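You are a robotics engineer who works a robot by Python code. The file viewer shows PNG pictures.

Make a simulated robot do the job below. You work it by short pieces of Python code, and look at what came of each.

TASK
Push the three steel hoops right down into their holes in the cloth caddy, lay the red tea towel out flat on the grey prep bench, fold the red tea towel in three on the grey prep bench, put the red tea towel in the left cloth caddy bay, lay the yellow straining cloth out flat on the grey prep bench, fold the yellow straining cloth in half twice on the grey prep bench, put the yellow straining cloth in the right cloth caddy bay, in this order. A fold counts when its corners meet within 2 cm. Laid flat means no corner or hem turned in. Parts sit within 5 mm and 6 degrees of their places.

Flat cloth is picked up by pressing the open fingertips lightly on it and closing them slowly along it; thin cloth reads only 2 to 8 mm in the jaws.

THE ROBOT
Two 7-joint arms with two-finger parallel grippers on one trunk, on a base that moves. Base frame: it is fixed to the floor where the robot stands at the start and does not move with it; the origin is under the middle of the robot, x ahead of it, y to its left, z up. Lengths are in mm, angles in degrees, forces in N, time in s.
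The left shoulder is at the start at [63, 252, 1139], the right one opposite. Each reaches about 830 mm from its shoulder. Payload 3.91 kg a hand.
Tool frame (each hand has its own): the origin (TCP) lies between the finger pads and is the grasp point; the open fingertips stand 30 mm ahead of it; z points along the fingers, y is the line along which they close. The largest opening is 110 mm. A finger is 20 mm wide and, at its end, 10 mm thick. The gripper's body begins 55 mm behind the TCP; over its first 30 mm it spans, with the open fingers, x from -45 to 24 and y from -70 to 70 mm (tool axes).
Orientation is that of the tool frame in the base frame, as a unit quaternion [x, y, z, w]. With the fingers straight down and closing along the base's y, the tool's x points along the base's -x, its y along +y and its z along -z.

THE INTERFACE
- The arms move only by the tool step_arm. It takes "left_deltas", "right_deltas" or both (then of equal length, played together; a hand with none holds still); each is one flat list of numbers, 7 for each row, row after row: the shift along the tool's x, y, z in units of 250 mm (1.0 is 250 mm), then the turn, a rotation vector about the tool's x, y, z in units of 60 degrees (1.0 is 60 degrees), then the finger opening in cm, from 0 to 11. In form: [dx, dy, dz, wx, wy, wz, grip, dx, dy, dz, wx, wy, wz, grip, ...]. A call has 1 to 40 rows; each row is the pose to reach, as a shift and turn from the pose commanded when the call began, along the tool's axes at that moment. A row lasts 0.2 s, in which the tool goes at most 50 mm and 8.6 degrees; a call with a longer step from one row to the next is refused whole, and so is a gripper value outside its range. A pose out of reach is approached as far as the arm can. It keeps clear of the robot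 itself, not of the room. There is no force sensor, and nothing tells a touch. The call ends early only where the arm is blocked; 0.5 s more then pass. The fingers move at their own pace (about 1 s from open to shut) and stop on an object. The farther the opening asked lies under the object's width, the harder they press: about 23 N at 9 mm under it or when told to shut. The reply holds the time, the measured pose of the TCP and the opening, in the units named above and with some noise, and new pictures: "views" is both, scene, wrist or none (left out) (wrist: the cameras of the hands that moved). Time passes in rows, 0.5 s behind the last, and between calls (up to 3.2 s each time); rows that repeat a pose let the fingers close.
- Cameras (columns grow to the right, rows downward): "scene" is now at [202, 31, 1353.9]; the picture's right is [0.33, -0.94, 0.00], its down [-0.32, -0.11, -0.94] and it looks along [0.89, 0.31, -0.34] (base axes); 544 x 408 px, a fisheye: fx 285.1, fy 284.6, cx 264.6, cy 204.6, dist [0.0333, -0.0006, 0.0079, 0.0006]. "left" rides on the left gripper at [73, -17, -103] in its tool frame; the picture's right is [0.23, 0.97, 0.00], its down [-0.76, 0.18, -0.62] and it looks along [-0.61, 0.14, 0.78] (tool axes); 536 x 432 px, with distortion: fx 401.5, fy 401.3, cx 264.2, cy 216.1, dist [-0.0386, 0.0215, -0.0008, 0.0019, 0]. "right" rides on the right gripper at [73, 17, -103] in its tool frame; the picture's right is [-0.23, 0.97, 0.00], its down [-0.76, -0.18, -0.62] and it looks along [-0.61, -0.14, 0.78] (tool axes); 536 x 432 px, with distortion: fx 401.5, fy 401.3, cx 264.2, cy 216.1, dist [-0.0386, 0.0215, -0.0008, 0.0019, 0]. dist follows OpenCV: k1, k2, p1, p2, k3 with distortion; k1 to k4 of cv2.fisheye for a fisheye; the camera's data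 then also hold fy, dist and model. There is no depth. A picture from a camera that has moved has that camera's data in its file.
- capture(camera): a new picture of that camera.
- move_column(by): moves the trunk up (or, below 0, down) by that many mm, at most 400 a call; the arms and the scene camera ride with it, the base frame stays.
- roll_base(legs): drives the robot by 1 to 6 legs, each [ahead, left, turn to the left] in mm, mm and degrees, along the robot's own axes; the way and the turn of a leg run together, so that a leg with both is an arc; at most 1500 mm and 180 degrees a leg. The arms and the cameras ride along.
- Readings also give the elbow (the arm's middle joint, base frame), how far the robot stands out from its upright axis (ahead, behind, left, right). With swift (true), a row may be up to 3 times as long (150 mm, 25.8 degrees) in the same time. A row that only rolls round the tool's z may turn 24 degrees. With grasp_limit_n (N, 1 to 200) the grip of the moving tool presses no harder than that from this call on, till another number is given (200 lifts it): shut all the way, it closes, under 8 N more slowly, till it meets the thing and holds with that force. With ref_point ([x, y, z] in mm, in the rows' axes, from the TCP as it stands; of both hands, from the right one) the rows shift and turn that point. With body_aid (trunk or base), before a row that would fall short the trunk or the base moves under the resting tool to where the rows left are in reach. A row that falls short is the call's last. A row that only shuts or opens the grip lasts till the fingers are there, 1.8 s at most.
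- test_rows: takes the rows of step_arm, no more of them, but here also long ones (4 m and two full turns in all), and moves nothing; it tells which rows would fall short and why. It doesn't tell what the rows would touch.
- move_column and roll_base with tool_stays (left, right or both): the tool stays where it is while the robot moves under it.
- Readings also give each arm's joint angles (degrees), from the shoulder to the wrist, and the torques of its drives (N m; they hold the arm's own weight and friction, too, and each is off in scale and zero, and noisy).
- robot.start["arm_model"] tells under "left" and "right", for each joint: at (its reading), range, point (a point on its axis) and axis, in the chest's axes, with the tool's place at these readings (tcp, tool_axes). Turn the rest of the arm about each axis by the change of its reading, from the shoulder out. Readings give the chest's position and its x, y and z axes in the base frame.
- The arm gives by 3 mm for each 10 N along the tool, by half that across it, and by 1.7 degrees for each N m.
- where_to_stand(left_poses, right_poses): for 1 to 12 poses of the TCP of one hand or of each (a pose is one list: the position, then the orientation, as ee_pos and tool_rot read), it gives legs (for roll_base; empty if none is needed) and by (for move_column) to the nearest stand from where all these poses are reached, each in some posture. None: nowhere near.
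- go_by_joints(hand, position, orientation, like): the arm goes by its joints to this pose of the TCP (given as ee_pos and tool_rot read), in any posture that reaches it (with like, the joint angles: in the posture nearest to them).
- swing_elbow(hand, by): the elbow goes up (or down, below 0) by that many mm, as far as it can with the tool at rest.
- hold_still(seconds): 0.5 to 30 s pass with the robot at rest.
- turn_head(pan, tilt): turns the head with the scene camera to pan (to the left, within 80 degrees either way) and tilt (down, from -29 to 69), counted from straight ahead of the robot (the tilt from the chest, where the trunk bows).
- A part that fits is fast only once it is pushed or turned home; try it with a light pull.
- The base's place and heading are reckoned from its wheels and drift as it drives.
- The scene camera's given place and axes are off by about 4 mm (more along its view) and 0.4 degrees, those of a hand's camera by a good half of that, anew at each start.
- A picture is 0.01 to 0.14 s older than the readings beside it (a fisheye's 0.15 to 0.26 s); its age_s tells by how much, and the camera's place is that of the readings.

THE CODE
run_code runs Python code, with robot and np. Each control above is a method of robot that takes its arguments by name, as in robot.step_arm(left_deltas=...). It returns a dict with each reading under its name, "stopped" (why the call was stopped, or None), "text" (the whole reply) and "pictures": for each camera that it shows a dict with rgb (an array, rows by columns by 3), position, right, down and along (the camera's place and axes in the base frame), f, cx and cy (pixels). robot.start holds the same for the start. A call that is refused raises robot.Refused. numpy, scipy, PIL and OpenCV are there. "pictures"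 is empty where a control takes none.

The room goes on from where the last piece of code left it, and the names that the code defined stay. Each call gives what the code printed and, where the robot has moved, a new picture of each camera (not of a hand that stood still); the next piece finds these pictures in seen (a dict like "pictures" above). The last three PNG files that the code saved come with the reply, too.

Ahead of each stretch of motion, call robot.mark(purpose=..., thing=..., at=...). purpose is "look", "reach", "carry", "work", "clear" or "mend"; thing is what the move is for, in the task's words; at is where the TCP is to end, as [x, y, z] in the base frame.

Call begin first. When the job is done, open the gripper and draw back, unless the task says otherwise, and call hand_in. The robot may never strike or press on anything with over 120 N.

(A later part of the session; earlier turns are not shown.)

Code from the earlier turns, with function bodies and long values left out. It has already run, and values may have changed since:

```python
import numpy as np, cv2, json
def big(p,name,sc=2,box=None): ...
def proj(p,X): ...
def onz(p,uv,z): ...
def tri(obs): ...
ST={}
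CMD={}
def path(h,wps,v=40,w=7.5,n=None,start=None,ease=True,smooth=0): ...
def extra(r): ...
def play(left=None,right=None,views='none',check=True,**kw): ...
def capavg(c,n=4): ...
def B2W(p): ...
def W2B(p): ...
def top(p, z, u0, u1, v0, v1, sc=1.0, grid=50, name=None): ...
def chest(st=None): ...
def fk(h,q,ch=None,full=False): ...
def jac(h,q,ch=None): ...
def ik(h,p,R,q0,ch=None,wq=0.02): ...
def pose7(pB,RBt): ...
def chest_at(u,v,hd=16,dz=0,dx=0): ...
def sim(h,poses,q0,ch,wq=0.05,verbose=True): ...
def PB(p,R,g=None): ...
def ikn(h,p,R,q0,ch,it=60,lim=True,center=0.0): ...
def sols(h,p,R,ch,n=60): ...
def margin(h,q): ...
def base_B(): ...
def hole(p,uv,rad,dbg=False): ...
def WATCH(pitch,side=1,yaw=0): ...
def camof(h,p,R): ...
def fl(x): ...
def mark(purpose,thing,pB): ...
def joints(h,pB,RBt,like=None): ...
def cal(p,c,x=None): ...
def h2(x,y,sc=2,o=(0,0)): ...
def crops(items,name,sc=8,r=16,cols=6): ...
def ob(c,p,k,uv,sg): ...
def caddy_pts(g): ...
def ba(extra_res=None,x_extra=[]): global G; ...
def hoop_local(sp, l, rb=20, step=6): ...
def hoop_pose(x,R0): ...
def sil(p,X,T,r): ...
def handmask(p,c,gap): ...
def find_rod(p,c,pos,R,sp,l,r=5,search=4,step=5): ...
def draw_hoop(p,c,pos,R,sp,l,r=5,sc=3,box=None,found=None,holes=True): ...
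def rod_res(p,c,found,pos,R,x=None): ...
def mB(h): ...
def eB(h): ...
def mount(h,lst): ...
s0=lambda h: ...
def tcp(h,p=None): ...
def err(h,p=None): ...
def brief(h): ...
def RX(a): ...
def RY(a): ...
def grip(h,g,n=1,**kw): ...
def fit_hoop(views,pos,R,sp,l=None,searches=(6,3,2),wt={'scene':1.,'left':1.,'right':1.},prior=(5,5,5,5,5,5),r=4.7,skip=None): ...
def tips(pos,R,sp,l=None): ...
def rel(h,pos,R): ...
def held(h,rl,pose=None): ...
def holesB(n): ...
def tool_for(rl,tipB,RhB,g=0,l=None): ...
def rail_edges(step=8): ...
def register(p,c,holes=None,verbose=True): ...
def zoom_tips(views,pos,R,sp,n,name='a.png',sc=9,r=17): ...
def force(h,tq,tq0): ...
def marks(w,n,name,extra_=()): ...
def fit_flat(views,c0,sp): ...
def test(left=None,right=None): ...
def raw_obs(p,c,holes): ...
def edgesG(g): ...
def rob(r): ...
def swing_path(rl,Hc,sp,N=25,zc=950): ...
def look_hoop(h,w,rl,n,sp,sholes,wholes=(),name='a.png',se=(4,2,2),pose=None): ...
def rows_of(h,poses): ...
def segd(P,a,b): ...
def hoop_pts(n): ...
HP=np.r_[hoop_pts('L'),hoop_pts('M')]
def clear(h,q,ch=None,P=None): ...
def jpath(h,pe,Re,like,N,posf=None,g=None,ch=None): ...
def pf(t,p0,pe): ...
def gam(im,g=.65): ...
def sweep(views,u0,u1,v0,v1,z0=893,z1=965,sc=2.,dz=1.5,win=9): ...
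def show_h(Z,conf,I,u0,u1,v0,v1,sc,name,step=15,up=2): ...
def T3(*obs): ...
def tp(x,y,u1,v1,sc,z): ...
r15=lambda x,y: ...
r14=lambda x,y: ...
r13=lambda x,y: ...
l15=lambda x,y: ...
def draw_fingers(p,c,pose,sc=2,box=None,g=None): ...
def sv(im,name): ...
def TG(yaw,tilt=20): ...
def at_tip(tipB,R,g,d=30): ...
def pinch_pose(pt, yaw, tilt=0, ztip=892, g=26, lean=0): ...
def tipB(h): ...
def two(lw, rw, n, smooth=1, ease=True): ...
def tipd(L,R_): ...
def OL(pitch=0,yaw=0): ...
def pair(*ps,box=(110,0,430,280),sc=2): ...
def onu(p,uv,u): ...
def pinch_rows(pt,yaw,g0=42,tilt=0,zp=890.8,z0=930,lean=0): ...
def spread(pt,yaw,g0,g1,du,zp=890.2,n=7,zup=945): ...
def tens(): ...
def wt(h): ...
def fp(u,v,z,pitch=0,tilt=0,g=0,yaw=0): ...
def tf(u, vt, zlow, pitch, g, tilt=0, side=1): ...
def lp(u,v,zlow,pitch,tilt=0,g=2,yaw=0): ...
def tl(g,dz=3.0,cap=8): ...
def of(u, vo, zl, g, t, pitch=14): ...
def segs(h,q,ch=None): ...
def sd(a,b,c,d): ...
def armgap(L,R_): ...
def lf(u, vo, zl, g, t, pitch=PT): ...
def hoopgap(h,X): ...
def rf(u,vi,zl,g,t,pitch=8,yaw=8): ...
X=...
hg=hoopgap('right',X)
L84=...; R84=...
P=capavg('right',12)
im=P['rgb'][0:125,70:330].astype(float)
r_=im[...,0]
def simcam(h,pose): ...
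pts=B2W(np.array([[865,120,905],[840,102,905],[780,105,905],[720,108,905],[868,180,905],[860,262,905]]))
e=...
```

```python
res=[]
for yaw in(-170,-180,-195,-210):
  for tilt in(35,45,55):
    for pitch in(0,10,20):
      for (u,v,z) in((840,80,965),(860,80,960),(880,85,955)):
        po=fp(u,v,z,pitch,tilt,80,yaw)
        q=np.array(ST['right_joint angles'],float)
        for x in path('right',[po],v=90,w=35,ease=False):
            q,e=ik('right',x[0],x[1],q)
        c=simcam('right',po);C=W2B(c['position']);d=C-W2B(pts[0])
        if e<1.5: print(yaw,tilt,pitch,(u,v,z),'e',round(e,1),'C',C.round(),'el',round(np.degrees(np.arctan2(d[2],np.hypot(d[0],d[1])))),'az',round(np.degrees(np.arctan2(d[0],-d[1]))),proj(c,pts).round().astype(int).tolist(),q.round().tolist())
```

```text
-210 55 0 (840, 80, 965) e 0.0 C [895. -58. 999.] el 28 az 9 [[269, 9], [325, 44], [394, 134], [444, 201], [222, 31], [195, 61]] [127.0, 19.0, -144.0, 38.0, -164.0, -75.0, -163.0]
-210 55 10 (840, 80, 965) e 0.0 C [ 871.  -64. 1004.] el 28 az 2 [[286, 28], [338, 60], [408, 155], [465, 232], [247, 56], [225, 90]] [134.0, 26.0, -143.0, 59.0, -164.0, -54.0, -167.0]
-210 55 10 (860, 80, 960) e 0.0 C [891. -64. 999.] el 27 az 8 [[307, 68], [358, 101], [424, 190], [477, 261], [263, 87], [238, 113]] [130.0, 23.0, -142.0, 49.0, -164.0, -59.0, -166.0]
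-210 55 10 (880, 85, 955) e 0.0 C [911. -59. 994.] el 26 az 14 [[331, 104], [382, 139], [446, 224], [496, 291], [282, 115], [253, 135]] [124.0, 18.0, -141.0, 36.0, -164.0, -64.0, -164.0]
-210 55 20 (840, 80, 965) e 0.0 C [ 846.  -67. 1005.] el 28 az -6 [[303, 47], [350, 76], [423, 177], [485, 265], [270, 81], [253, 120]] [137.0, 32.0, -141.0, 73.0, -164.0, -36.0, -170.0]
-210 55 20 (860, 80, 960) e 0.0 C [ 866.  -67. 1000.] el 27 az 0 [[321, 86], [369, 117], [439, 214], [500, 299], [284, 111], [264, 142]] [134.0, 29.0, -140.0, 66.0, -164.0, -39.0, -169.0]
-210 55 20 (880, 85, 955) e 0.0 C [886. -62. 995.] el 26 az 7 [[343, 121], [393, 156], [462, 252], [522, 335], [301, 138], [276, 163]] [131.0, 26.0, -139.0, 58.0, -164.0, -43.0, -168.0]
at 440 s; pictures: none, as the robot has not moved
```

```python
qm=np.array(ST['right_joint angles'],float)
for x in path('right',[fp(845,150,1000,8,10,60,-80),fp(845,130,1000,8,20,60,-160)],v=90,w=25,ease=False):
    qm,e=ik('right',x[0],x[1],qm)
print(qm.round(),e);m0=x
for yaw in(-165,-180,-195):
  for tilt in(30,42,54):
    for pitch in(0,10,20):
      for (u,v,z) in((850,85,960),(875,85,955),(900,90,950)):
        po=fp(u,v,z,pitch,tilt,80,yaw)
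        q=qm.copy()
        for x in path('right',[po],v=90,w=25,ease=False,start=m0):
            q,e=ik('right',x[0],x[1],q)
        c=simcam('right',po);C=W2B(c['position']);d=C-W2B(pts[0])
        if e<1.5 and yaw==-180: print(yaw,tilt,pitch,(u,v,z),'C',C.round(),'el',round(np.degrees(np.arctan2(d[2],np.hypot(d[0],d[1])))),'az',round(np.degrees(np.arctan2(d[0],-d[1]))),proj(c,pts).round().astype(int).tolist(),q.round().tolist())
```

```text
[115.  17. -73.  53. -90.  85.  16.] 0.0066903897177435275
-180 30 0 (850, 85, 960) C [ 923.    4. 1067.] el 51 az 27 [[252, 60], [294, 108], [309, 202], [319, 270], [162, 60], [81, 78]] [111.0, 16.0, -68.0, 36.0, -82.0, 88.0, 18.0]
-180 30 10 (850, 85, 960) C [ 899.   -2. 1076.] el 54 az 16 [[258, 82], [298, 128], [313, 227], [325, 304], [173, 88], [98, 111]] [107.0, 26.0, -68.0, 58.0, -85.0, 77.0, 30.0]
-180 30 10 (875, 85, 955) C [ 924.   -2. 1071.] el 51 az 26 [[264, 133], [303, 177], [317, 267], [327, 337], [181, 131], [106, 146]] [109.0, 20.0, -68.0, 45.0, -85.0, 78.0, 23.0]
-180 30 10 (900, 90, 950) C [ 949.    3. 1066.] el 48 az 36 [[277, 180], [315, 223], [327, 305], [336, 370], [195, 173], [118, 180]] [112.0, 10.0, -67.0, 23.0, -85.0, 79.0, 12.0]
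-180 30 20 (850, 85, 960) C [ 873.   -5. 1081.] el 55 az 4 [[263, 104], [302, 147], [317, 253], [330, 340], [183, 115], [111, 142]] [104.0, 33.0, -69.0, 72.0, -93.0, 67.0, 40.0]
-180 30 20 (875, 85, 955) C [ 898.   -5. 1076.] el 53 az 15 [[268, 153], [306, 197], [321, 296], [333, 378], [188, 157], [116, 177]] [105.0, 28.0, -69.0, 63.0, -92.0, 67.0, 35.0]
-180 30 20 (900, 90, 950) C [ 923.    0. 1071.] el 51 az 26 [[281, 200], [319, 245], [332, 339], [343, 416], [199, 198], [125, 210]] [107.0, 23.0, -68.0, 52.0, -91.0, 67.0, 29.0]
-180 42 0 (850, 85, 960) C [ 923.  -17. 1047.] el 44 az 23 [[280, 54], [318, 107], [329, 202], [337, 270], [200, 46], [132, 56]] [107.0, 18.0, -62.0, 34.0, -75.0, 87.0, 13.0]
-180 42 10 (850, 85, 960) C [ 899.  -24. 1055.] el 46 az 13 [[284, 76], [321, 125], [334, 227], [344, 304], [210, 77], [147, 94]] [102.0, 29.0, -62.0, 57.0, -78.0, 74.0, 25.0]
-180 42 10 (875, 85, 955) C [ 924.  -24. 1050.] el 43 az 22 [[288, 128], [323, 175], [335, 267], [344, 337], [215, 120], [154, 128]] [105.0, 23.0, -62.0, 44.0, -78.0, 75.0, 18.0]
-180 42 10 (900, 90, 950) C [ 949.  -19. 1045.] el 41 az 31 [[298, 177], [333, 223], [343, 306], [351, 371], [226, 161], [163, 161]] [110.0, 11.0, -61.0, 19.0, -78.0, 78.0, 5.0]
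-180 42 20 (850, 85, 960) C [ 873.  -28. 1060.] el 46 az 3 [[289, 98], [325, 144], [339, 252], [351, 340], [219, 106], [160, 129]] [99.0, 35.0, -63.0, 72.0, -85.0, 62.0, 35.0]
-180 42 20 (875, 85, 955) C [ 898.  -28. 1055.] el 45 az 13 [[292, 148], [327, 195], [341, 295], [352, 378], [223, 148], [164, 162]] [100.0, 30.0, -63.0, 62.0, -84.0, 63.0, 29.0]
-180 42 20 (900, 90, 950) C [ 923.  -23. 1050.] el 43 az 22 [[302, 197], [337, 244], [349, 340], [360, 418], [231, 188], [170, 194]] [102.0, 25.0, -62.0, 51.0, -83.0, 64.0, 23.0]
-180 54 0 (850, 85, 960) C [ 923.  -33. 1024.] el 36 az 21 [[308, 50], [341, 107], [349, 204], [355, 273], [238, 34], [182, 38]] [104.0, 19.0, -56.0, 29.0, -68.0, 87.0, 6.0]
-180 54 10 (850, 85, 960) C [ 899.  -41. 1031.] el 37 az 12 [[311, 71], [344, 124], [355, 229], [363, 307], [247, 67], [196, 79]] [97.0, 29.0, -56.0, 55.0, -70.0, 72.0, 18.0]
-180 54 10 (875, 85, 955) C [ 924.  -41. 1026.] el 35 az 20 [[312, 124], [343, 176], [354, 269], [361, 340], [250, 110], [200, 112]] [100.0, 23.0, -55.0, 40.0, -70.0, 75.0, 12.0]
-180 54 20 (850, 85, 960) C [ 873.  -46. 1034.] el 38 az 3 [[314, 93], [347, 142], [360, 252], [371, 343], [255, 98], [207, 118]] [93.0, 36.0, -56.0, 70.0, -76.0, 58.0, 28.0]
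-180 54 20 (875, 85, 955) C [ 898.  -46. 1029.] el 36 az 11 [[316, 144], [347, 194], [360, 297], [370, 381], [257, 139], [210, 150]] [95.0, 31.0, -56.0, 60.0, -75.0, 60.0, 22.0]
-180 54 20 (900, 90, 950) C [ 923.  -41. 1024.] el 35 az 20 [[323, 194], [354, 246], [366, 343], [376, 422], [263, 180], [214, 181]] [97.0, 25.0, -55.0, 48.0, -74.0, 62.0, 16.0]
at 440 s; pictures: none, as the robot has not moved
```

```python
W=[fp(850,150,992,8,14,45,-60),fp(858,125,990,8,26,50,-125),fp(875,85,966,8,45,52,-180)]
X=path('right',W,v=40,w=8,smooth=1)
hg=hoopgap('right',X);print(len(X),hg,min(a for a,b in armgap([tuple(CMD['left'])],X)),test(right=X))
def lowpts(po):
    p,R,g=po;P=[]
    for x in(-10,10):
        for y in(-g/2-10,g/2+10): P.append([x,y,30])
    for x in(-45,24):
        for y in(-70,70): P.append([x,y,-55])
    return W2B(p+R.apply(np.array(P,float)))
print([lowpts(x)[:,2].min().round() for x in X])
```

```text
26 [50, 45, 40, 37, 35, 35, 36, 38, 40, 42, 42, 39, 36, 34, 31, 29, 27, 24, 21, 19, 18, 18, 18, 20, 22, 24] 73 every row is in reach
[np.float64(974.0), np.float64(975.0), np.float64(976.0), np.float64(977.0), np.float64(978.0), np.float64(979.0), np.float64(980.0), np.float64(981.0), np.float64(982.0), np.float64(983.0), np.float64(983.0), np.float64(983.0), np.float64(984.0), np.float64(985.0), np.float64(986.0), np.float64(985.0), np.float64(982.0), np.float64(979.0), np.float64(973.0), np.float64(967.0), np.float64(961.0), np.float64(955.0), np.float64(950.0), np.float64(946.0), np.float64(942.0), np.float64(940.0)]
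at 440 s; pictures: scene
```

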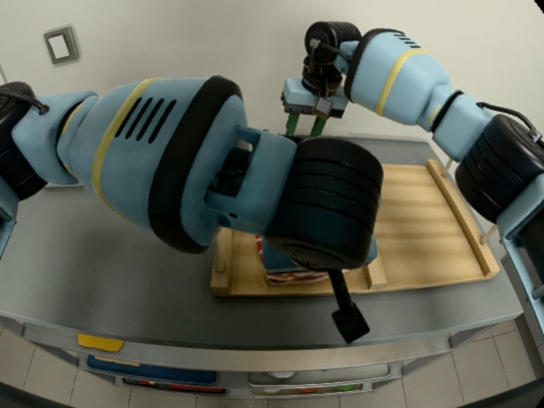

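```python
mark('look','red tea towel',W2B(X[-1][0]))
r=play(right=X)
R85=capavg('right',8)
big(gam(R85['rgb'],.8),'a.png',2)
big(R85['rgb'],'b.png',4,box=(140,40,400,260))
```

```text
at 445 s; pictures: scene, right, a.png, b.png
```

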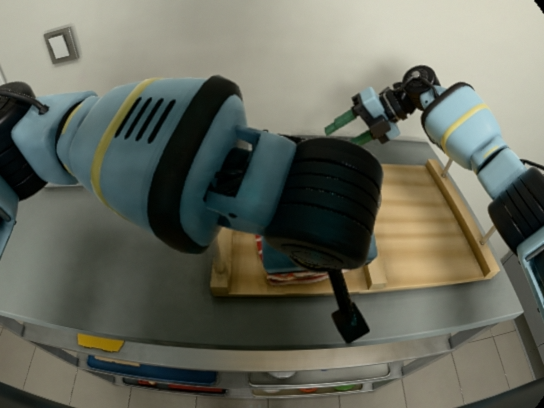

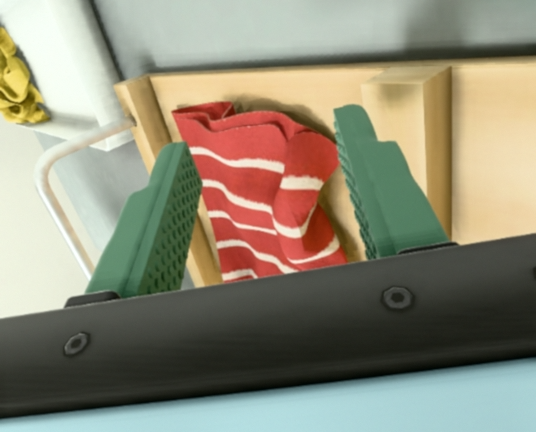

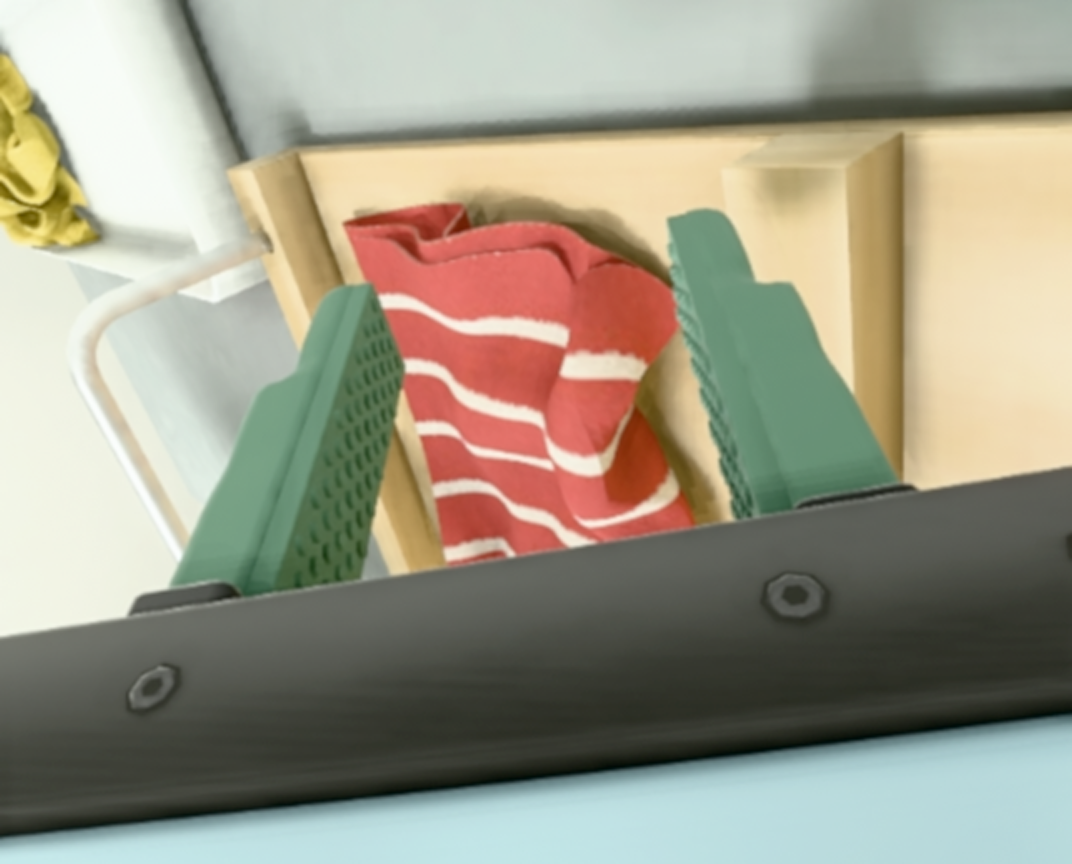

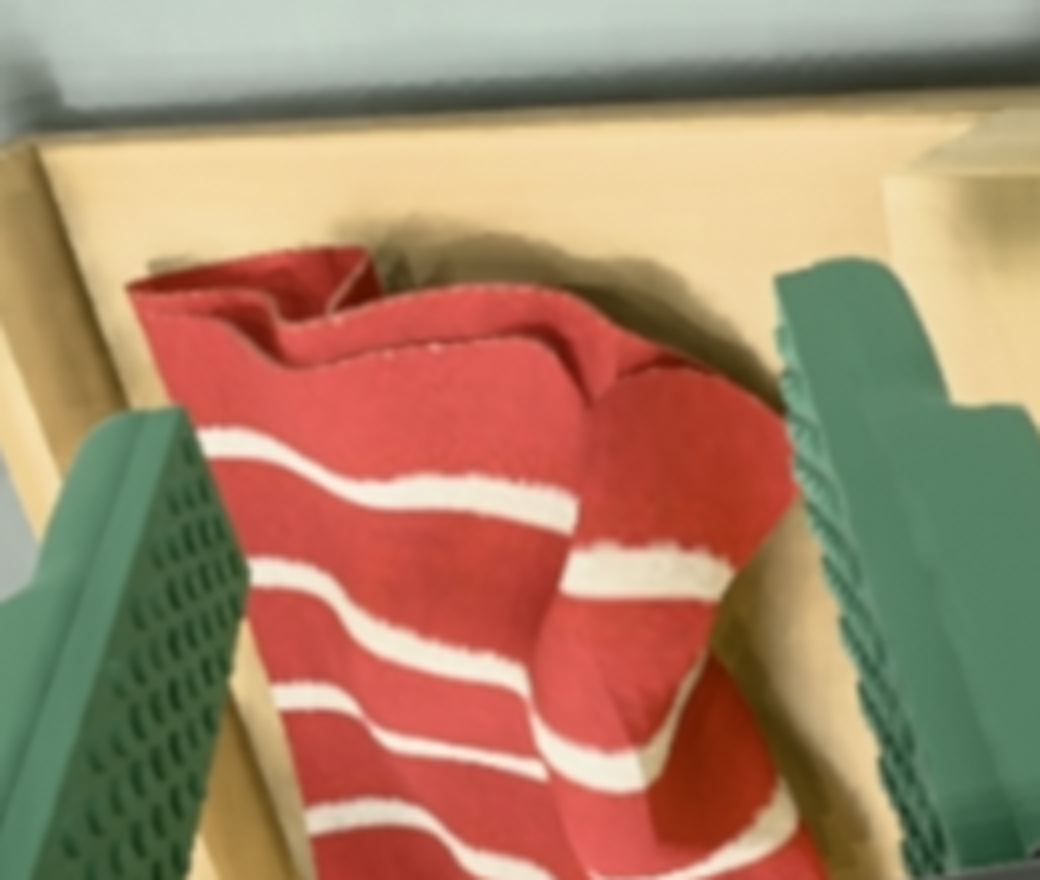

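```python
a,b=cal(R84,'right'),cal(R85,'right')
def T2(pa,pb,A=a,B=b):
    X,e=tri([(A,np.array(pa)/2),(B,np.array(pb)/2)]);return W2B(X).round(0),[x.tolist() for x in e]
print('left corner',T2((845,92),(345,224)))
print('top hem knee',T2((390,173),(555,253)))
print('stripe lip',T2((212,130),(645,367)))
print('stripe ridge',T2((262,160),(565,365)))
print('stripe mid',T2((235,147),(605,365)))
print('nose hem',T2((330,198),(625,262)),T2((300,187),(672,290)))
print('stripe2 ridge',T2((250,15),(575,462)),T2((185,20),(605,462)))
for z in(902,910,920): print(z,[W2B(onz(b,np.array(p)/2,z)).round().tolist() for p in((462,205),(675,295),(645,367),(692,520))])
print(W2B(a['position']).round(),W2B(b['position']).round())
```

```text
left corner (array([860., 265., 905.]), [[0.1, 0.2], [0.1, 0.1]])
top hem knee (array([859., 142., 909.]), [[0.1, 0.1], [0.1, 0.1]])
stripe lip (array([835., 105., 919.]), [[-1.4, -1.0], [-1.0, -0.9]])
stripe ridge (array([839., 118., 933.]), [[2.6, 2.0], [1.8, 1.7]])
stripe mid (array([837., 111., 926.]), [[0.8, 0.6], [0.5, 0.5]])
nose hem (array([860., 122., 906.]), [[-7.6, -5.9], [-6.9, -5.3]]) (array([854., 113., 903.]), [[-14.1, -9.8], [-12.1, -9.5]])
stripe2 ridge (array([809., 124., 934.]), [[-1.7, -1.3], [-0.9, -0.9]]) (array([809., 112., 932.]), [[2.3, 1.6], [1.1, 1.2]])
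902 [[869.0, 189.0, 902.0], [847.0, 106.0, 902.0], [823.0, 121.0, 902.0], [769.0, 112.0, 902.0]]
910 [[872.0, 178.0, 910.0], [852.0, 99.0, 910.0], [828.0, 113.0, 910.0], [778.0, 105.0, 910.0]]
920 [[876.0, 164.0, 920.0], [857.0, 90.0, 920.0], [835.0, 104.0, 920.0], [788.0, 96.0, 920.0]]
[ 759.  151. 1101.] [ 929.  -27. 1055.]
at 445 s; pictures: none, as the robot has not moved
```

```python
HB=W2B(HP)
m=HB[np.abs(HB[:,1]-59)<20];print(len(m),m.min(0).round(),m.max(0).round())
print(m[m[:,0]>765].round().tolist()[::3])
def boxgap(po):
    p,R,g=po;Q=R.inv().apply(HP-p);o=[]
    for lo,hi in(((-45,-70,-85),(24,70,-55)),((-48,-70,-135),(35,70,-85)),((50,-45,-125),(98,45,-85)),((-10,-g/2-18,-55),(10,g/2+18,30))):
        o.append(np.linalg.norm(np.maximum(np.maximum(np.array(lo)-Q,Q-np.array(hi)),0),axis=1).min()-4)
    return int(min(o))
def ikseq(h,X,q=None,ch=None):
    q=np.array(ST[h+'_joint angles'],float) if q is None else q;es=[]
    for x in X:
        q,e=ik(h,x[0],x[1],q,ch);es.append(e)
    return q,max(es)
for yaw in(-180,-172):
  for tilt in(-12,-5,5,15):
    for pitch in(2,6,10):
        po=fp(848,120,912,pitch,tilt,40,yaw)
        q,e=ikseq('right',path('right',[po],v=90,w=25,ease=False))
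        print(yaw,tilt,pitch,boxgap(po),round(e,1),q.round().tolist())
```

```text
32 [658.  59. 923.] [ 788.   60. 1010.]
[[767.0, 60.0, 1010.0], [788.0, 60.0, 1010.0], [788.0, 60.0, 958.0], [788.0, 60.0, 1010.0]]
-180 -12 2 11 1.0 [115.0, -11.0, -91.0, 11.0, -101.0, 91.0, 22.0]
-180 -12 6 7 0.0 [116.0, -1.0, -91.0, 34.0, -103.0, 90.0, 34.0]
-180 -12 10 5 0.0 [116.0, 4.0, -92.0, 45.0, -105.0, 88.0, 40.0]
-180 -5 2 7 0.0 [115.0, -2.0, -88.0, 26.0, -98.0, 90.0, 27.0]
-180 -5 6 1 0.0 [115.0, 4.0, -88.0, 40.0, -100.0, 88.0, 35.0]
-180 -5 10 -4 0.0 [115.0, 8.0, -88.0, 49.0, -103.0, 85.0, 40.0]
-180 5 2 7 0.0 [114.0, 5.0, -83.0, 34.0, -94.0, 87.0, 29.0]
-180 5 6 0 0.0 [113.0, 10.0, -83.0, 45.0, -96.0, 84.0, 35.0]
-180 5 10 -4 0.0 [113.0, 14.0, -83.0, 53.0, -99.0, 81.0, 39.0]
-180 15 2 4 0.0 [111.0, 11.0, -79.0, 39.0, -89.0, 84.0, 27.0]
-180 15 6 -3 0.0 [111.0, 15.0, -79.0, 49.0, -91.0, 80.0, 33.0]
-180 15 10 -4 0.0 [110.0, 18.0, -79.0, 56.0, -94.0, 77.0, 37.0]
-172 -12 2 18 1.0 [115.0, -11.0, -91.0, 11.0, -101.0, 91.0, 14.0]
-172 -12 6 12 0.0 [116.0, -1.0, -92.0, 34.0, -102.0, 90.0, 26.0]
-172 -12 10 6 0.0 [116.0, 4.0, -92.0, 45.0, -105.0, 88.0, 32.0]
-172 -5 2 16 0.0 [115.0, -2.0, -88.0, 26.0, -98.0, 90.0, 19.0]
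-172 -5 6 10 0.0 [115.0, 4.0, -88.0, 40.0, -100.0, 88.0, 27.0]
-172 -5 10 3 0.0 [115.0, 8.0, -89.0, 49.0, -102.0, 85.0, 32.0]
-172 5 2 14 0.0 [114.0, 5.0, -83.0, 34.0, -94.0, 87.0, 21.0]
-172 5 6 5 0.0 [113.0, 10.0, -83.0, 45.0, -96.0, 84.0, 27.0]
-172 5 10 0 0.0 [113.0, 14.0, -84.0, 53.0, -99.0, 81.0, 31.0]
-172 15 2 8 0.0 [111.0, 11.0, -78.0, 39.0, -89.0, 84.0, 19.0]
-172 15 6 0 0.0 [110.0, 15.0, -79.0, 49.0, -91.0, 80.0, 25.0]
-172 15 10 -4 0.0 [110.0, 18.0, -79.0, 56.0, -94.0, 77.0, 29.0]
at 445 s; pictures: none, as the robot has not moved
```

```python
for tl_,pl in((3,5),(0,10),(-6,10),(-10,14)):
    L=path('left',[fp(578,124,938,pl,tl_,40,0)],n=8)
    R_=path('right',[fp(868,105,968,4,24,52,-174),fp(848,118,950,3,2,52,-170)],n=8)
    print(tl_,pl,armgap(L,R_),[boxgap(x) for x in L],[boxgap(x) for x in R_],test(L,R_))
print(W2B(ST['right_elbow']),W2B(ST['left_elbow']))
```

```text
3 5 [(128, 0), (109, 0), (90, 0), (71, 0), (54, 0), (27, 0), (-2, 0), (-18, 0)] [65, 71, 78, 68, 59, 50, 43, 40] [36, 34, 34, 36, 31, 27, 25, 24] every row is in reach
0 10 [(129, 0), (110, 0), (92, 0), (73, 0), (62, 0), (40, 0), (13, 0), (0, 0)] [64, 70, 76, 74, 66, 58, 52, 50] [36, 34, 34, 36, 31, 27, 25, 24] every row is in reach
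-6 10 [(129, 0), (112, 0), (95, 0), (77, 0), (66, 0), (54, 0), (33, 0), (20, 0)] [63, 67, 72, 77, 70, 62, 56, 53] [36, 34, 34, 36, 31, 27, 25, 24] every row is in reach
-10 14 [(130, 0), (114, 0), (97, 0), (80, 0), (70, 0), (59, 0), (47, 0), (39, 0)] [63, 66, 70, 74, 77, 70, 65, 62] [36, 34, 34, 36, 31, 27, 25, 24] every row is in reach
[ 538.51 -113.01 1097.9 ] [ 552.79  498.75 1191.  ]
at 445 s; pictures: scene
```

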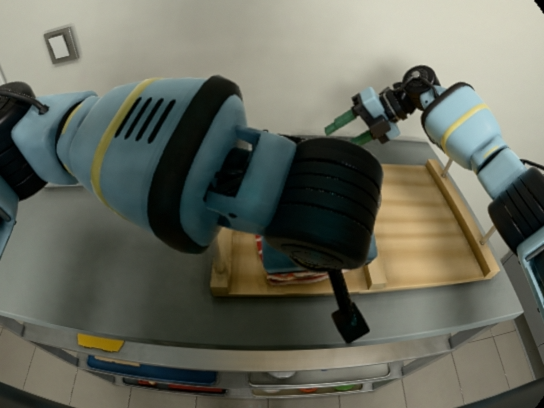

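```python
X=path('left',[fp(574,124,936,8,3,42,0)],v=22,w=5)
print(len(X),armgap(X,[tuple(CMD['right'])]),[boxgap(x) for x in X])
mark('mend','red tea towel',W2B(X[-1][0]))
r=play(left=X)
L86=capavg('left',8)
big(gam(L86['rgb'],.8),'a.png',2)
big(gam(L84['rgb'],.8),'b.png',4,box=(80,30,430,170))
top(cal(L86,'left'),906,540,660,60,260,5,10,'c.png')
```

```text
5 [(130, 0), (115, 0), (100, 0), (87, 0), (81, 0)] [67, 78, 64, 53, 48]
at 447 s; pictures: scene, left, a.png, b.png, c.png
```

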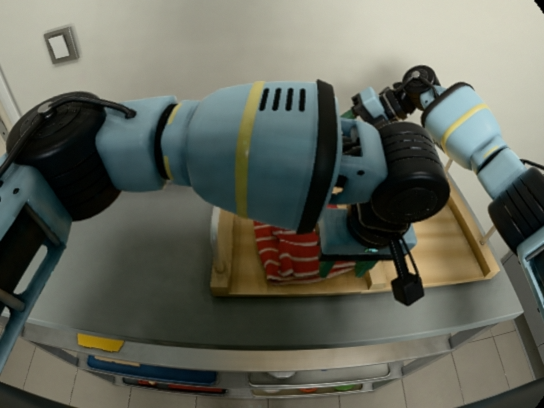

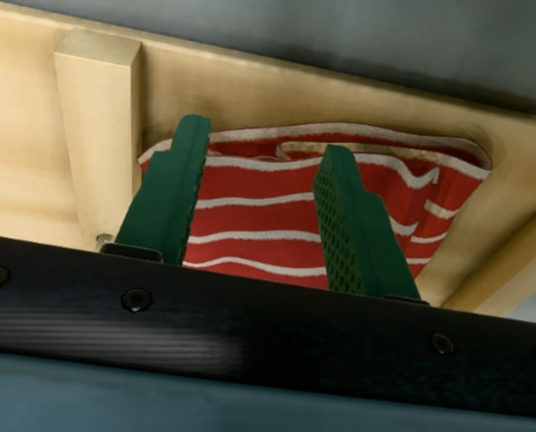

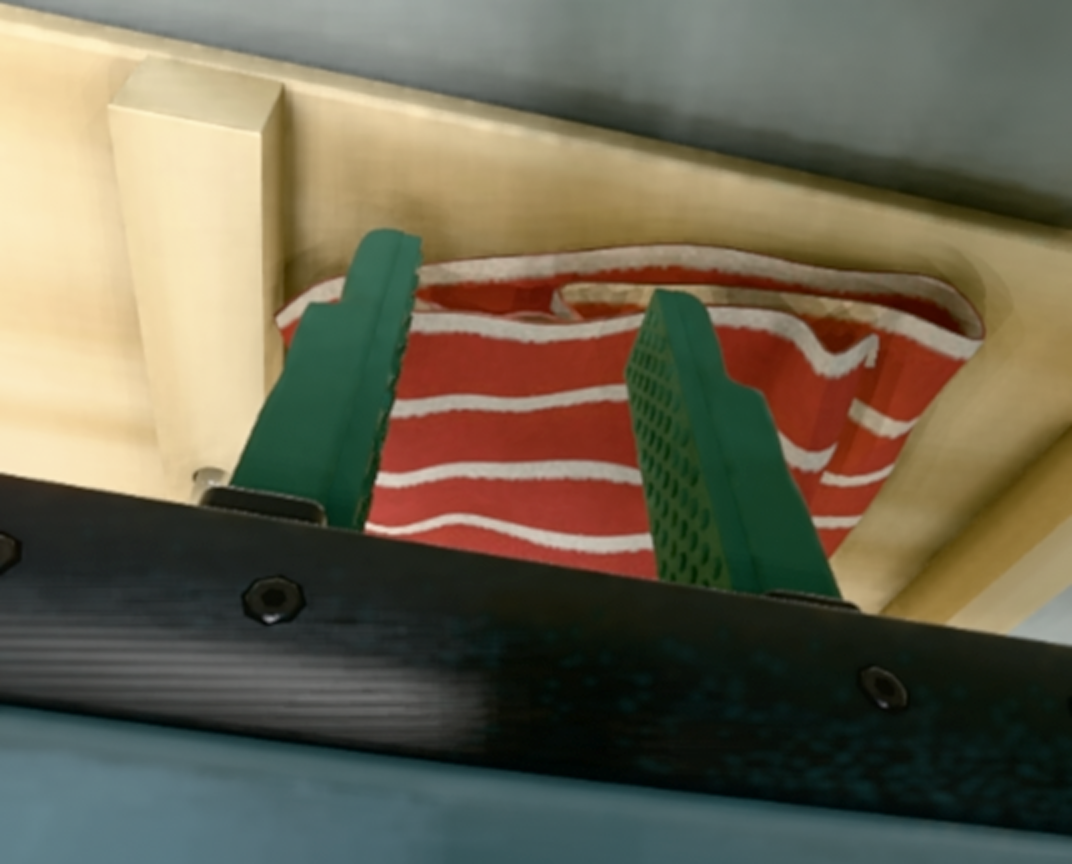

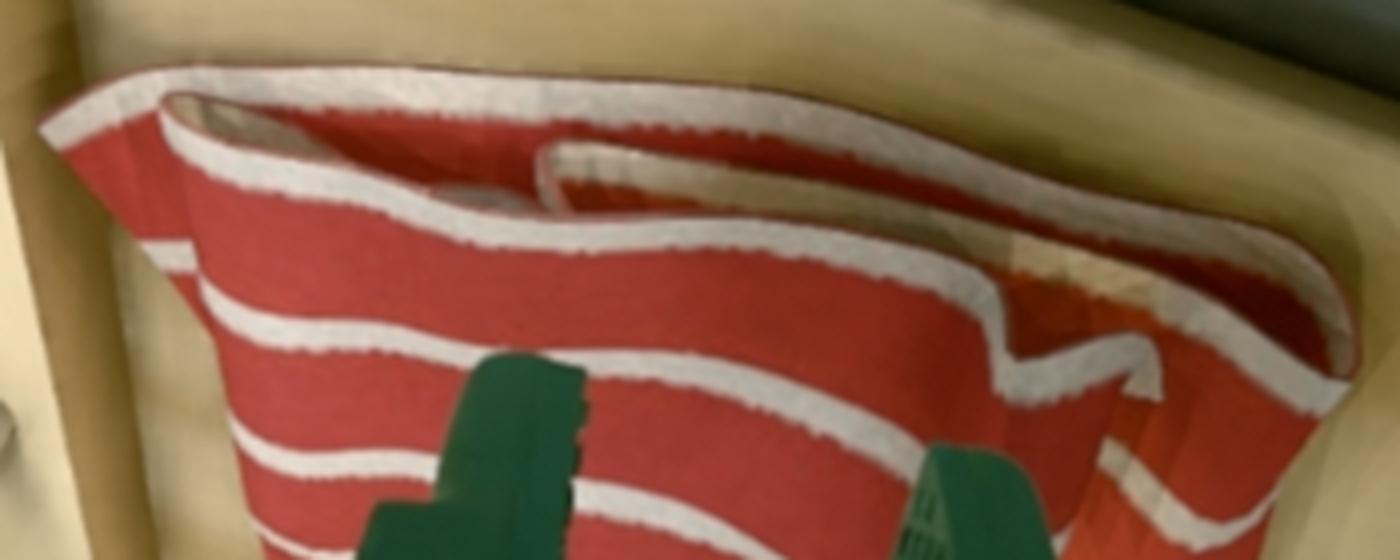

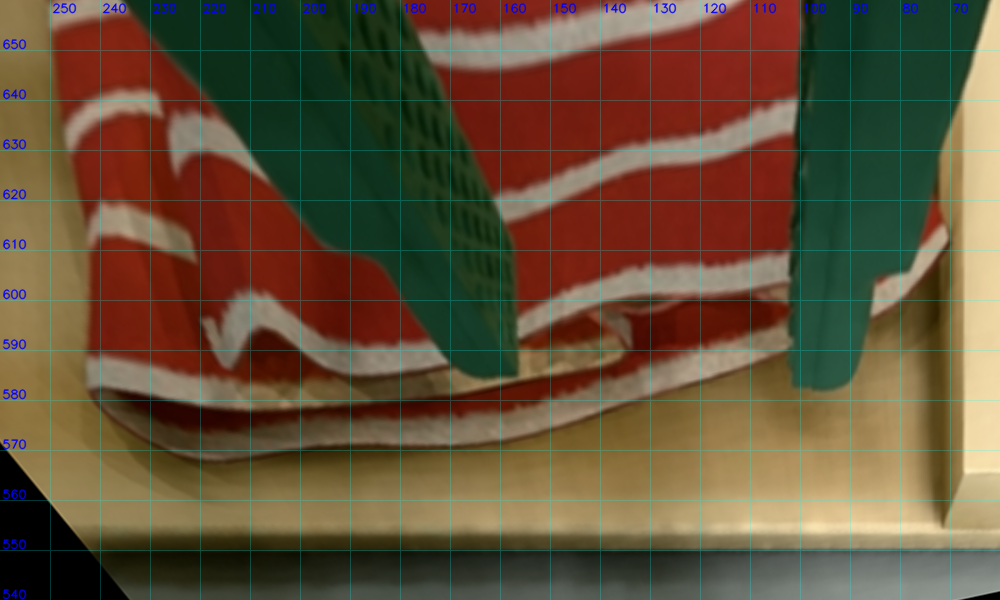

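```python
a,b=cal(L84,'left'),cal(L86,'left')
def T3(pa,pb):
    X,e=tri([(a,np.array(pa)/4+[80,30]),(b,np.array(pb)/2)]);return W2B(X).round(0),[x.tolist() for x in e]
print('bottom corner',T3((38,130),(276,317)))
print('top corner',T3((1160,398),(873,366)))
print('valley',T3((1140,335),(876,335)))
print('ridge',T3((1012,370),(825,355)))
print('pleat lo',T3((552,143),(562,285)),'pleat up',T3((550,210),(570,318)))
print('A',T3((1352,380),(982,340)))
print('mid hump',T3((470,186),(520,311)))
for z in(903,908,914,920): print(z,[W2B(onz(a,np.array(p)/4+[80,30],z)).round().tolist() for p in((160,105),(180,93),(200,280),(228,420),(38,130),(140,243))])
print(W2B(a['position']).round(),W2B(b['position']).round())
S=capavg('scene');top(cal(S,'scene'),906,530,760,40,320,3,20,'a.png');top(a,906,540,700,50,270,4,10,'b.png')
```

```text
bottom corner (array([602.,  73., 918.]), [[-0.1, -0.3], [0.1, 0.3]])
top corner (array([593., 216., 910.]), [[-0.0, 0.4], [-0.0, -0.3]])
valley (array([580., 208., 915.]), [[-0.0, 0.4], [-0.0, -0.3]])
ridge (array([584., 195., 923.]), [[0.1, -1.3], [0.1, 1.3]])
pleat lo (array([587., 135., 908.]), [[-0.0, 0.0], [-0.0, -0.0]]) pleat up (array([591., 137., 915.]), [[-0.0, -0.1], [0.0, 0.1]])
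A (array([575., 233., 916.]), [[-0.1, 0.5], [-0.1, -0.5]])
mid hump (array([594., 126., 912.]), [[-0.0, -0.5], [0.1, 0.5]])
903 [[606.0, 82.0, 903.0], [603.0, 85.0, 903.0], [636.0, 85.0, 903.0], [667.0, 88.0, 903.0], [617.0, 64.0, 903.0], [633.0, 77.0, 903.0]]
908 [[601.0, 85.0, 908.0], [598.0, 87.0, 908.0], [631.0, 88.0, 908.0], [660.0, 90.0, 908.0], [612.0, 67.0, 908.0], [627.0, 79.0, 908.0]]
914 [[596.0, 88.0, 914.0], [593.0, 90.0, 914.0], [624.0, 91.0, 914.0], [652.0, 93.0, 914.0], [606.0, 71.0, 914.0], [620.0, 83.0, 914.0]]
920 [[590.0, 91.0, 920.0], [587.0, 93.0, 920.0], [617.0, 94.0, 920.0], [644.0, 96.0, 920.0], [600.0, 74.0, 920.0], [614.0, 86.0, 920.0]]
[ 452.  164. 1063.] [ 482.  100. 1058.]
at 447 s; pictures: a.png, b.png
```

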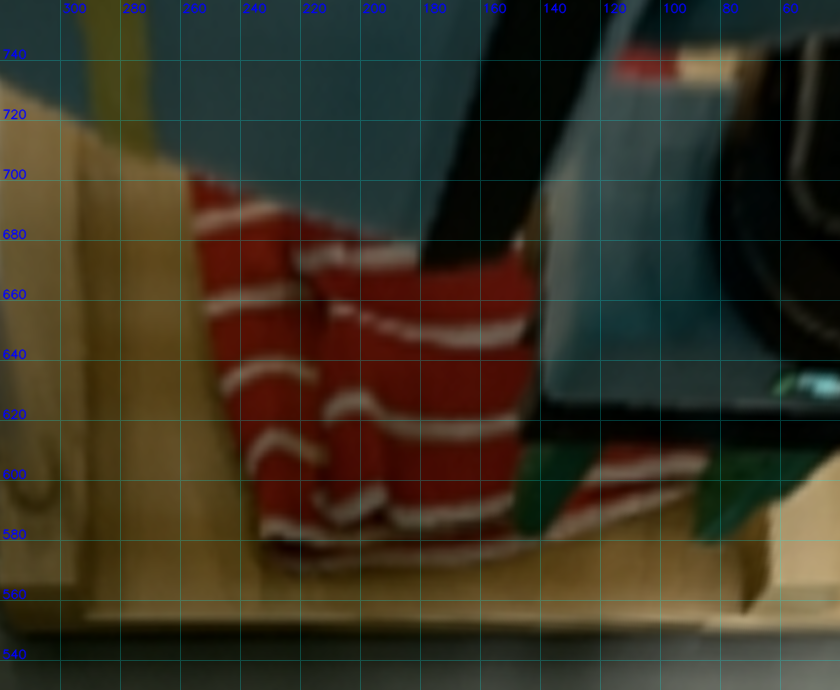

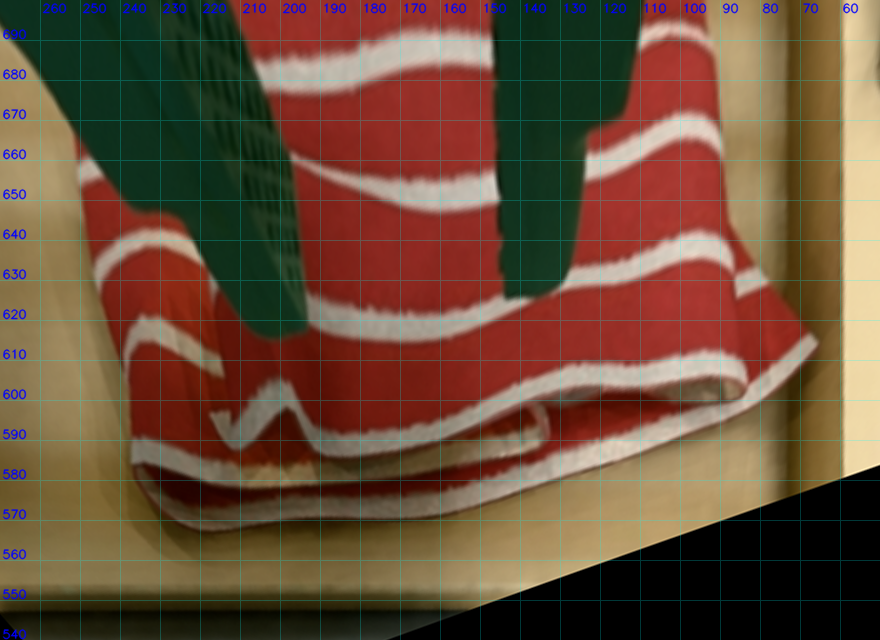

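```python
g=74
def dp(t,z): return lp(611-5*t,137+50*t,z,14,0,g,2)
X=path('left',[dp(0,925)],n=3,ease=False)+[dp(0,z) for z in(914,907,903,902.8)]+[dp(t,902.8) for t in(.06,.2,.36,.52,.68,.84,.96,1)]+[dp(1,z) for z in(906,916,930)]
X+=path('left',[fp(590,135,942,12,2,50,0)],n=4,start=X[-1])
print(len(X),min(a for a,b in armgap(X,[tuple(CMD['right'])])),[boxgap(x) for x in X],test(left=X))
```

```text
22 86 [39, 29, 22, 19, 20, 20, 20, 22, 26, 32, 39, 46, 51, 45, 43, 43, 43, 45, 54, 46, 42, 43] every row is in reach
at 447 s; pictures: scene
```

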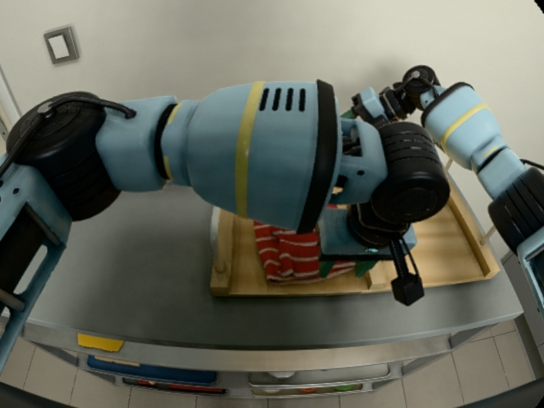

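```python
mark('mend','red tea towel',W2B(X[14][0]))
r=play(left=X[:18])
L87=capavg('left',6)
big(gam(L87['rgb'],.8),'a.png',2)
top(cal(L87,'left'),908,540,680,50,290,4,10,'c.png')
print(tipB('left'))
```

```text
[606.  187.  932.8]
at 451 s; pictures: scene, left, a.png, c.png
```

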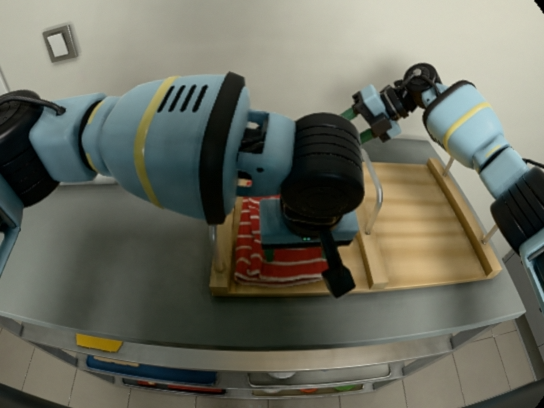

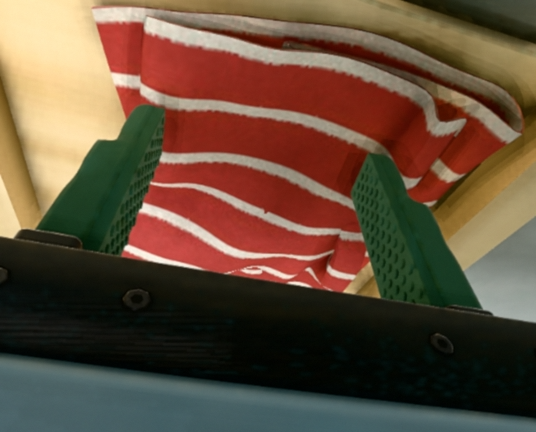

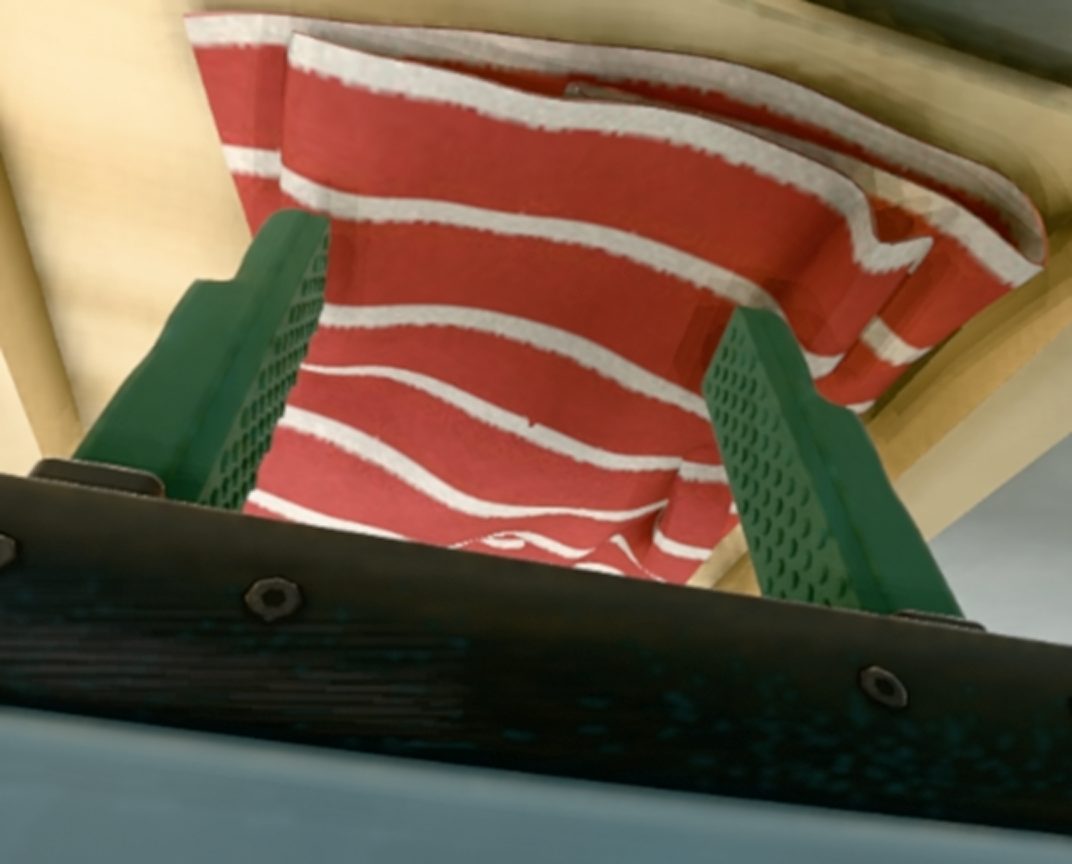

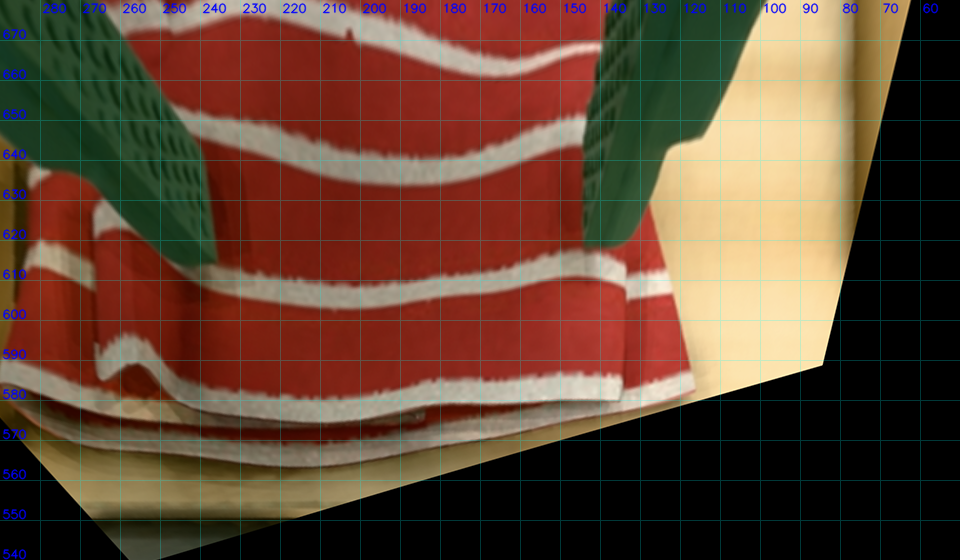

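```python
for pl,tl_ in((24,0),(30,0),(30,-6),(24,6)):
    for v in(240,248):
        po=lp(588,v,905,pl,tl_,30,0);print('L',pl,tl_,v,boxgap(po))
for pr,tr in((10,0),(14,0),(14,3)):
    for v in(215,225):
        po=lp(848,v,902,pr,tr,42,-180);q,e=ikseq('right',path('right',[fp(860,150,970,10,20,44,-180),po],v=90,w=25,ease=False))
        print('R',pr,tr,v,boxgap(po),round(e,1),q.round().tolist())
L=path('left',[fp(590,225,945,22,0,40,0),fp(584,243,942,28,0,34,0)],n=10)
R_=path('right',[fp(866,130,975,6,26,50,-177),fp(852,215,950,13,3,44,-180)],n=10,smooth=1)
print(armgap(L,R_),[boxgap(x) for x in L],[boxgap(x) for x in R_],test(L,R_))
```

```text
L 24 0 240 -4
L 24 0 248 -4
L 30 0 240 0
L 30 0 248 0
L 30 -6 240 1
L 30 -6 248 1
L 24 6 240 1
L 24 6 248 -3
R 10 0 215 17 0.0 [115.0, -6.0, -87.0, 33.0, -100.0, 82.0, 39.0]
R 10 0 225 7 0.0 [115.0, -9.0, -87.0, 29.0, -100.0, 82.0, 38.0]
R 14 0 215 17 0.0 [115.0, -1.0, -88.0, 43.0, -103.0, 80.0, 46.0]
R 14 0 225 7 0.0 [115.0, -3.0, -88.0, 41.0, -103.0, 80.0, 45.0]
R 14 3 215 23 0.0 [114.0, 1.0, -87.0, 46.0, -102.0, 78.0, 46.0]
R 14 3 225 13 0.0 [114.0, -1.0, -87.0, 44.0, -102.0, 78.0, 46.0]
[(143, 0), (142, 0), (140, 0), (136, 0), (131, 0), (126, 0), (116, 0), (105, 0), (94, 0), (85, 0)] [41, 35, 29, 24, 22, 21, 20, 20, 21, 22] [34, 31, 28, 27, 23, 17, 25, 44, 42, 26] every row is in reach
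at 451 s; pictures: scene
```

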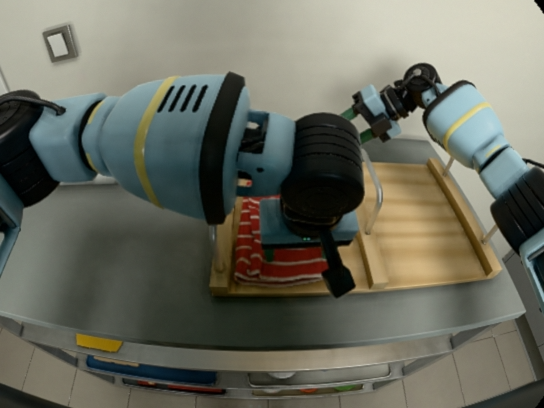

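```python
for pl,tl_,yw in((28,4,10),(30,6,12),(32,8,12)): print(pl,tl_,yw,boxgap(lp(588,245,906,pl,tl_,30,yw)))
L=path('left',[fp(592,220,946,22,2,44,5),fp(584,238,942,30,5,36,11)],n=10)
R_=path('right',[fp(866,130,977,6,26,50,-177),fp(856,208,950,13,3,46,-180)],n=10,smooth=1)
ag=armgap(L,R_);bg=[boxgap(x) for x in L+R_];print(ag,bg)
if min(bg)>=12:
    mark('mend','red tea towel',W2B(L[-1][0]))
    r=play(L,R_)
    L88=capavg('left',6);R88=capavg('right',6)
    big(gam(L88['rgb'],.8),'a.png',2);big(gam(R88['rgb'],.9),'b.png',2)
    top(cal(R88,'right'),908,740,900,70,310,4,10,'c.png')
```

```text
28 4 10 5
30 6 12 10
32 8 12 13
[(143, 0), (142, 0), (139, 0), (135, 0), (129, 0), (122, 0), (111, 0), (99, 0), (87, 0), (77, 0)] [41, 35, 30, 27, 26, 25, 25, 26, 27, 27, 34, 31, 29, 28, 24, 19, 23, 40, 47, 33]
at 454 s; pictures: scene, right, left, a.png, b.png, c.png
```

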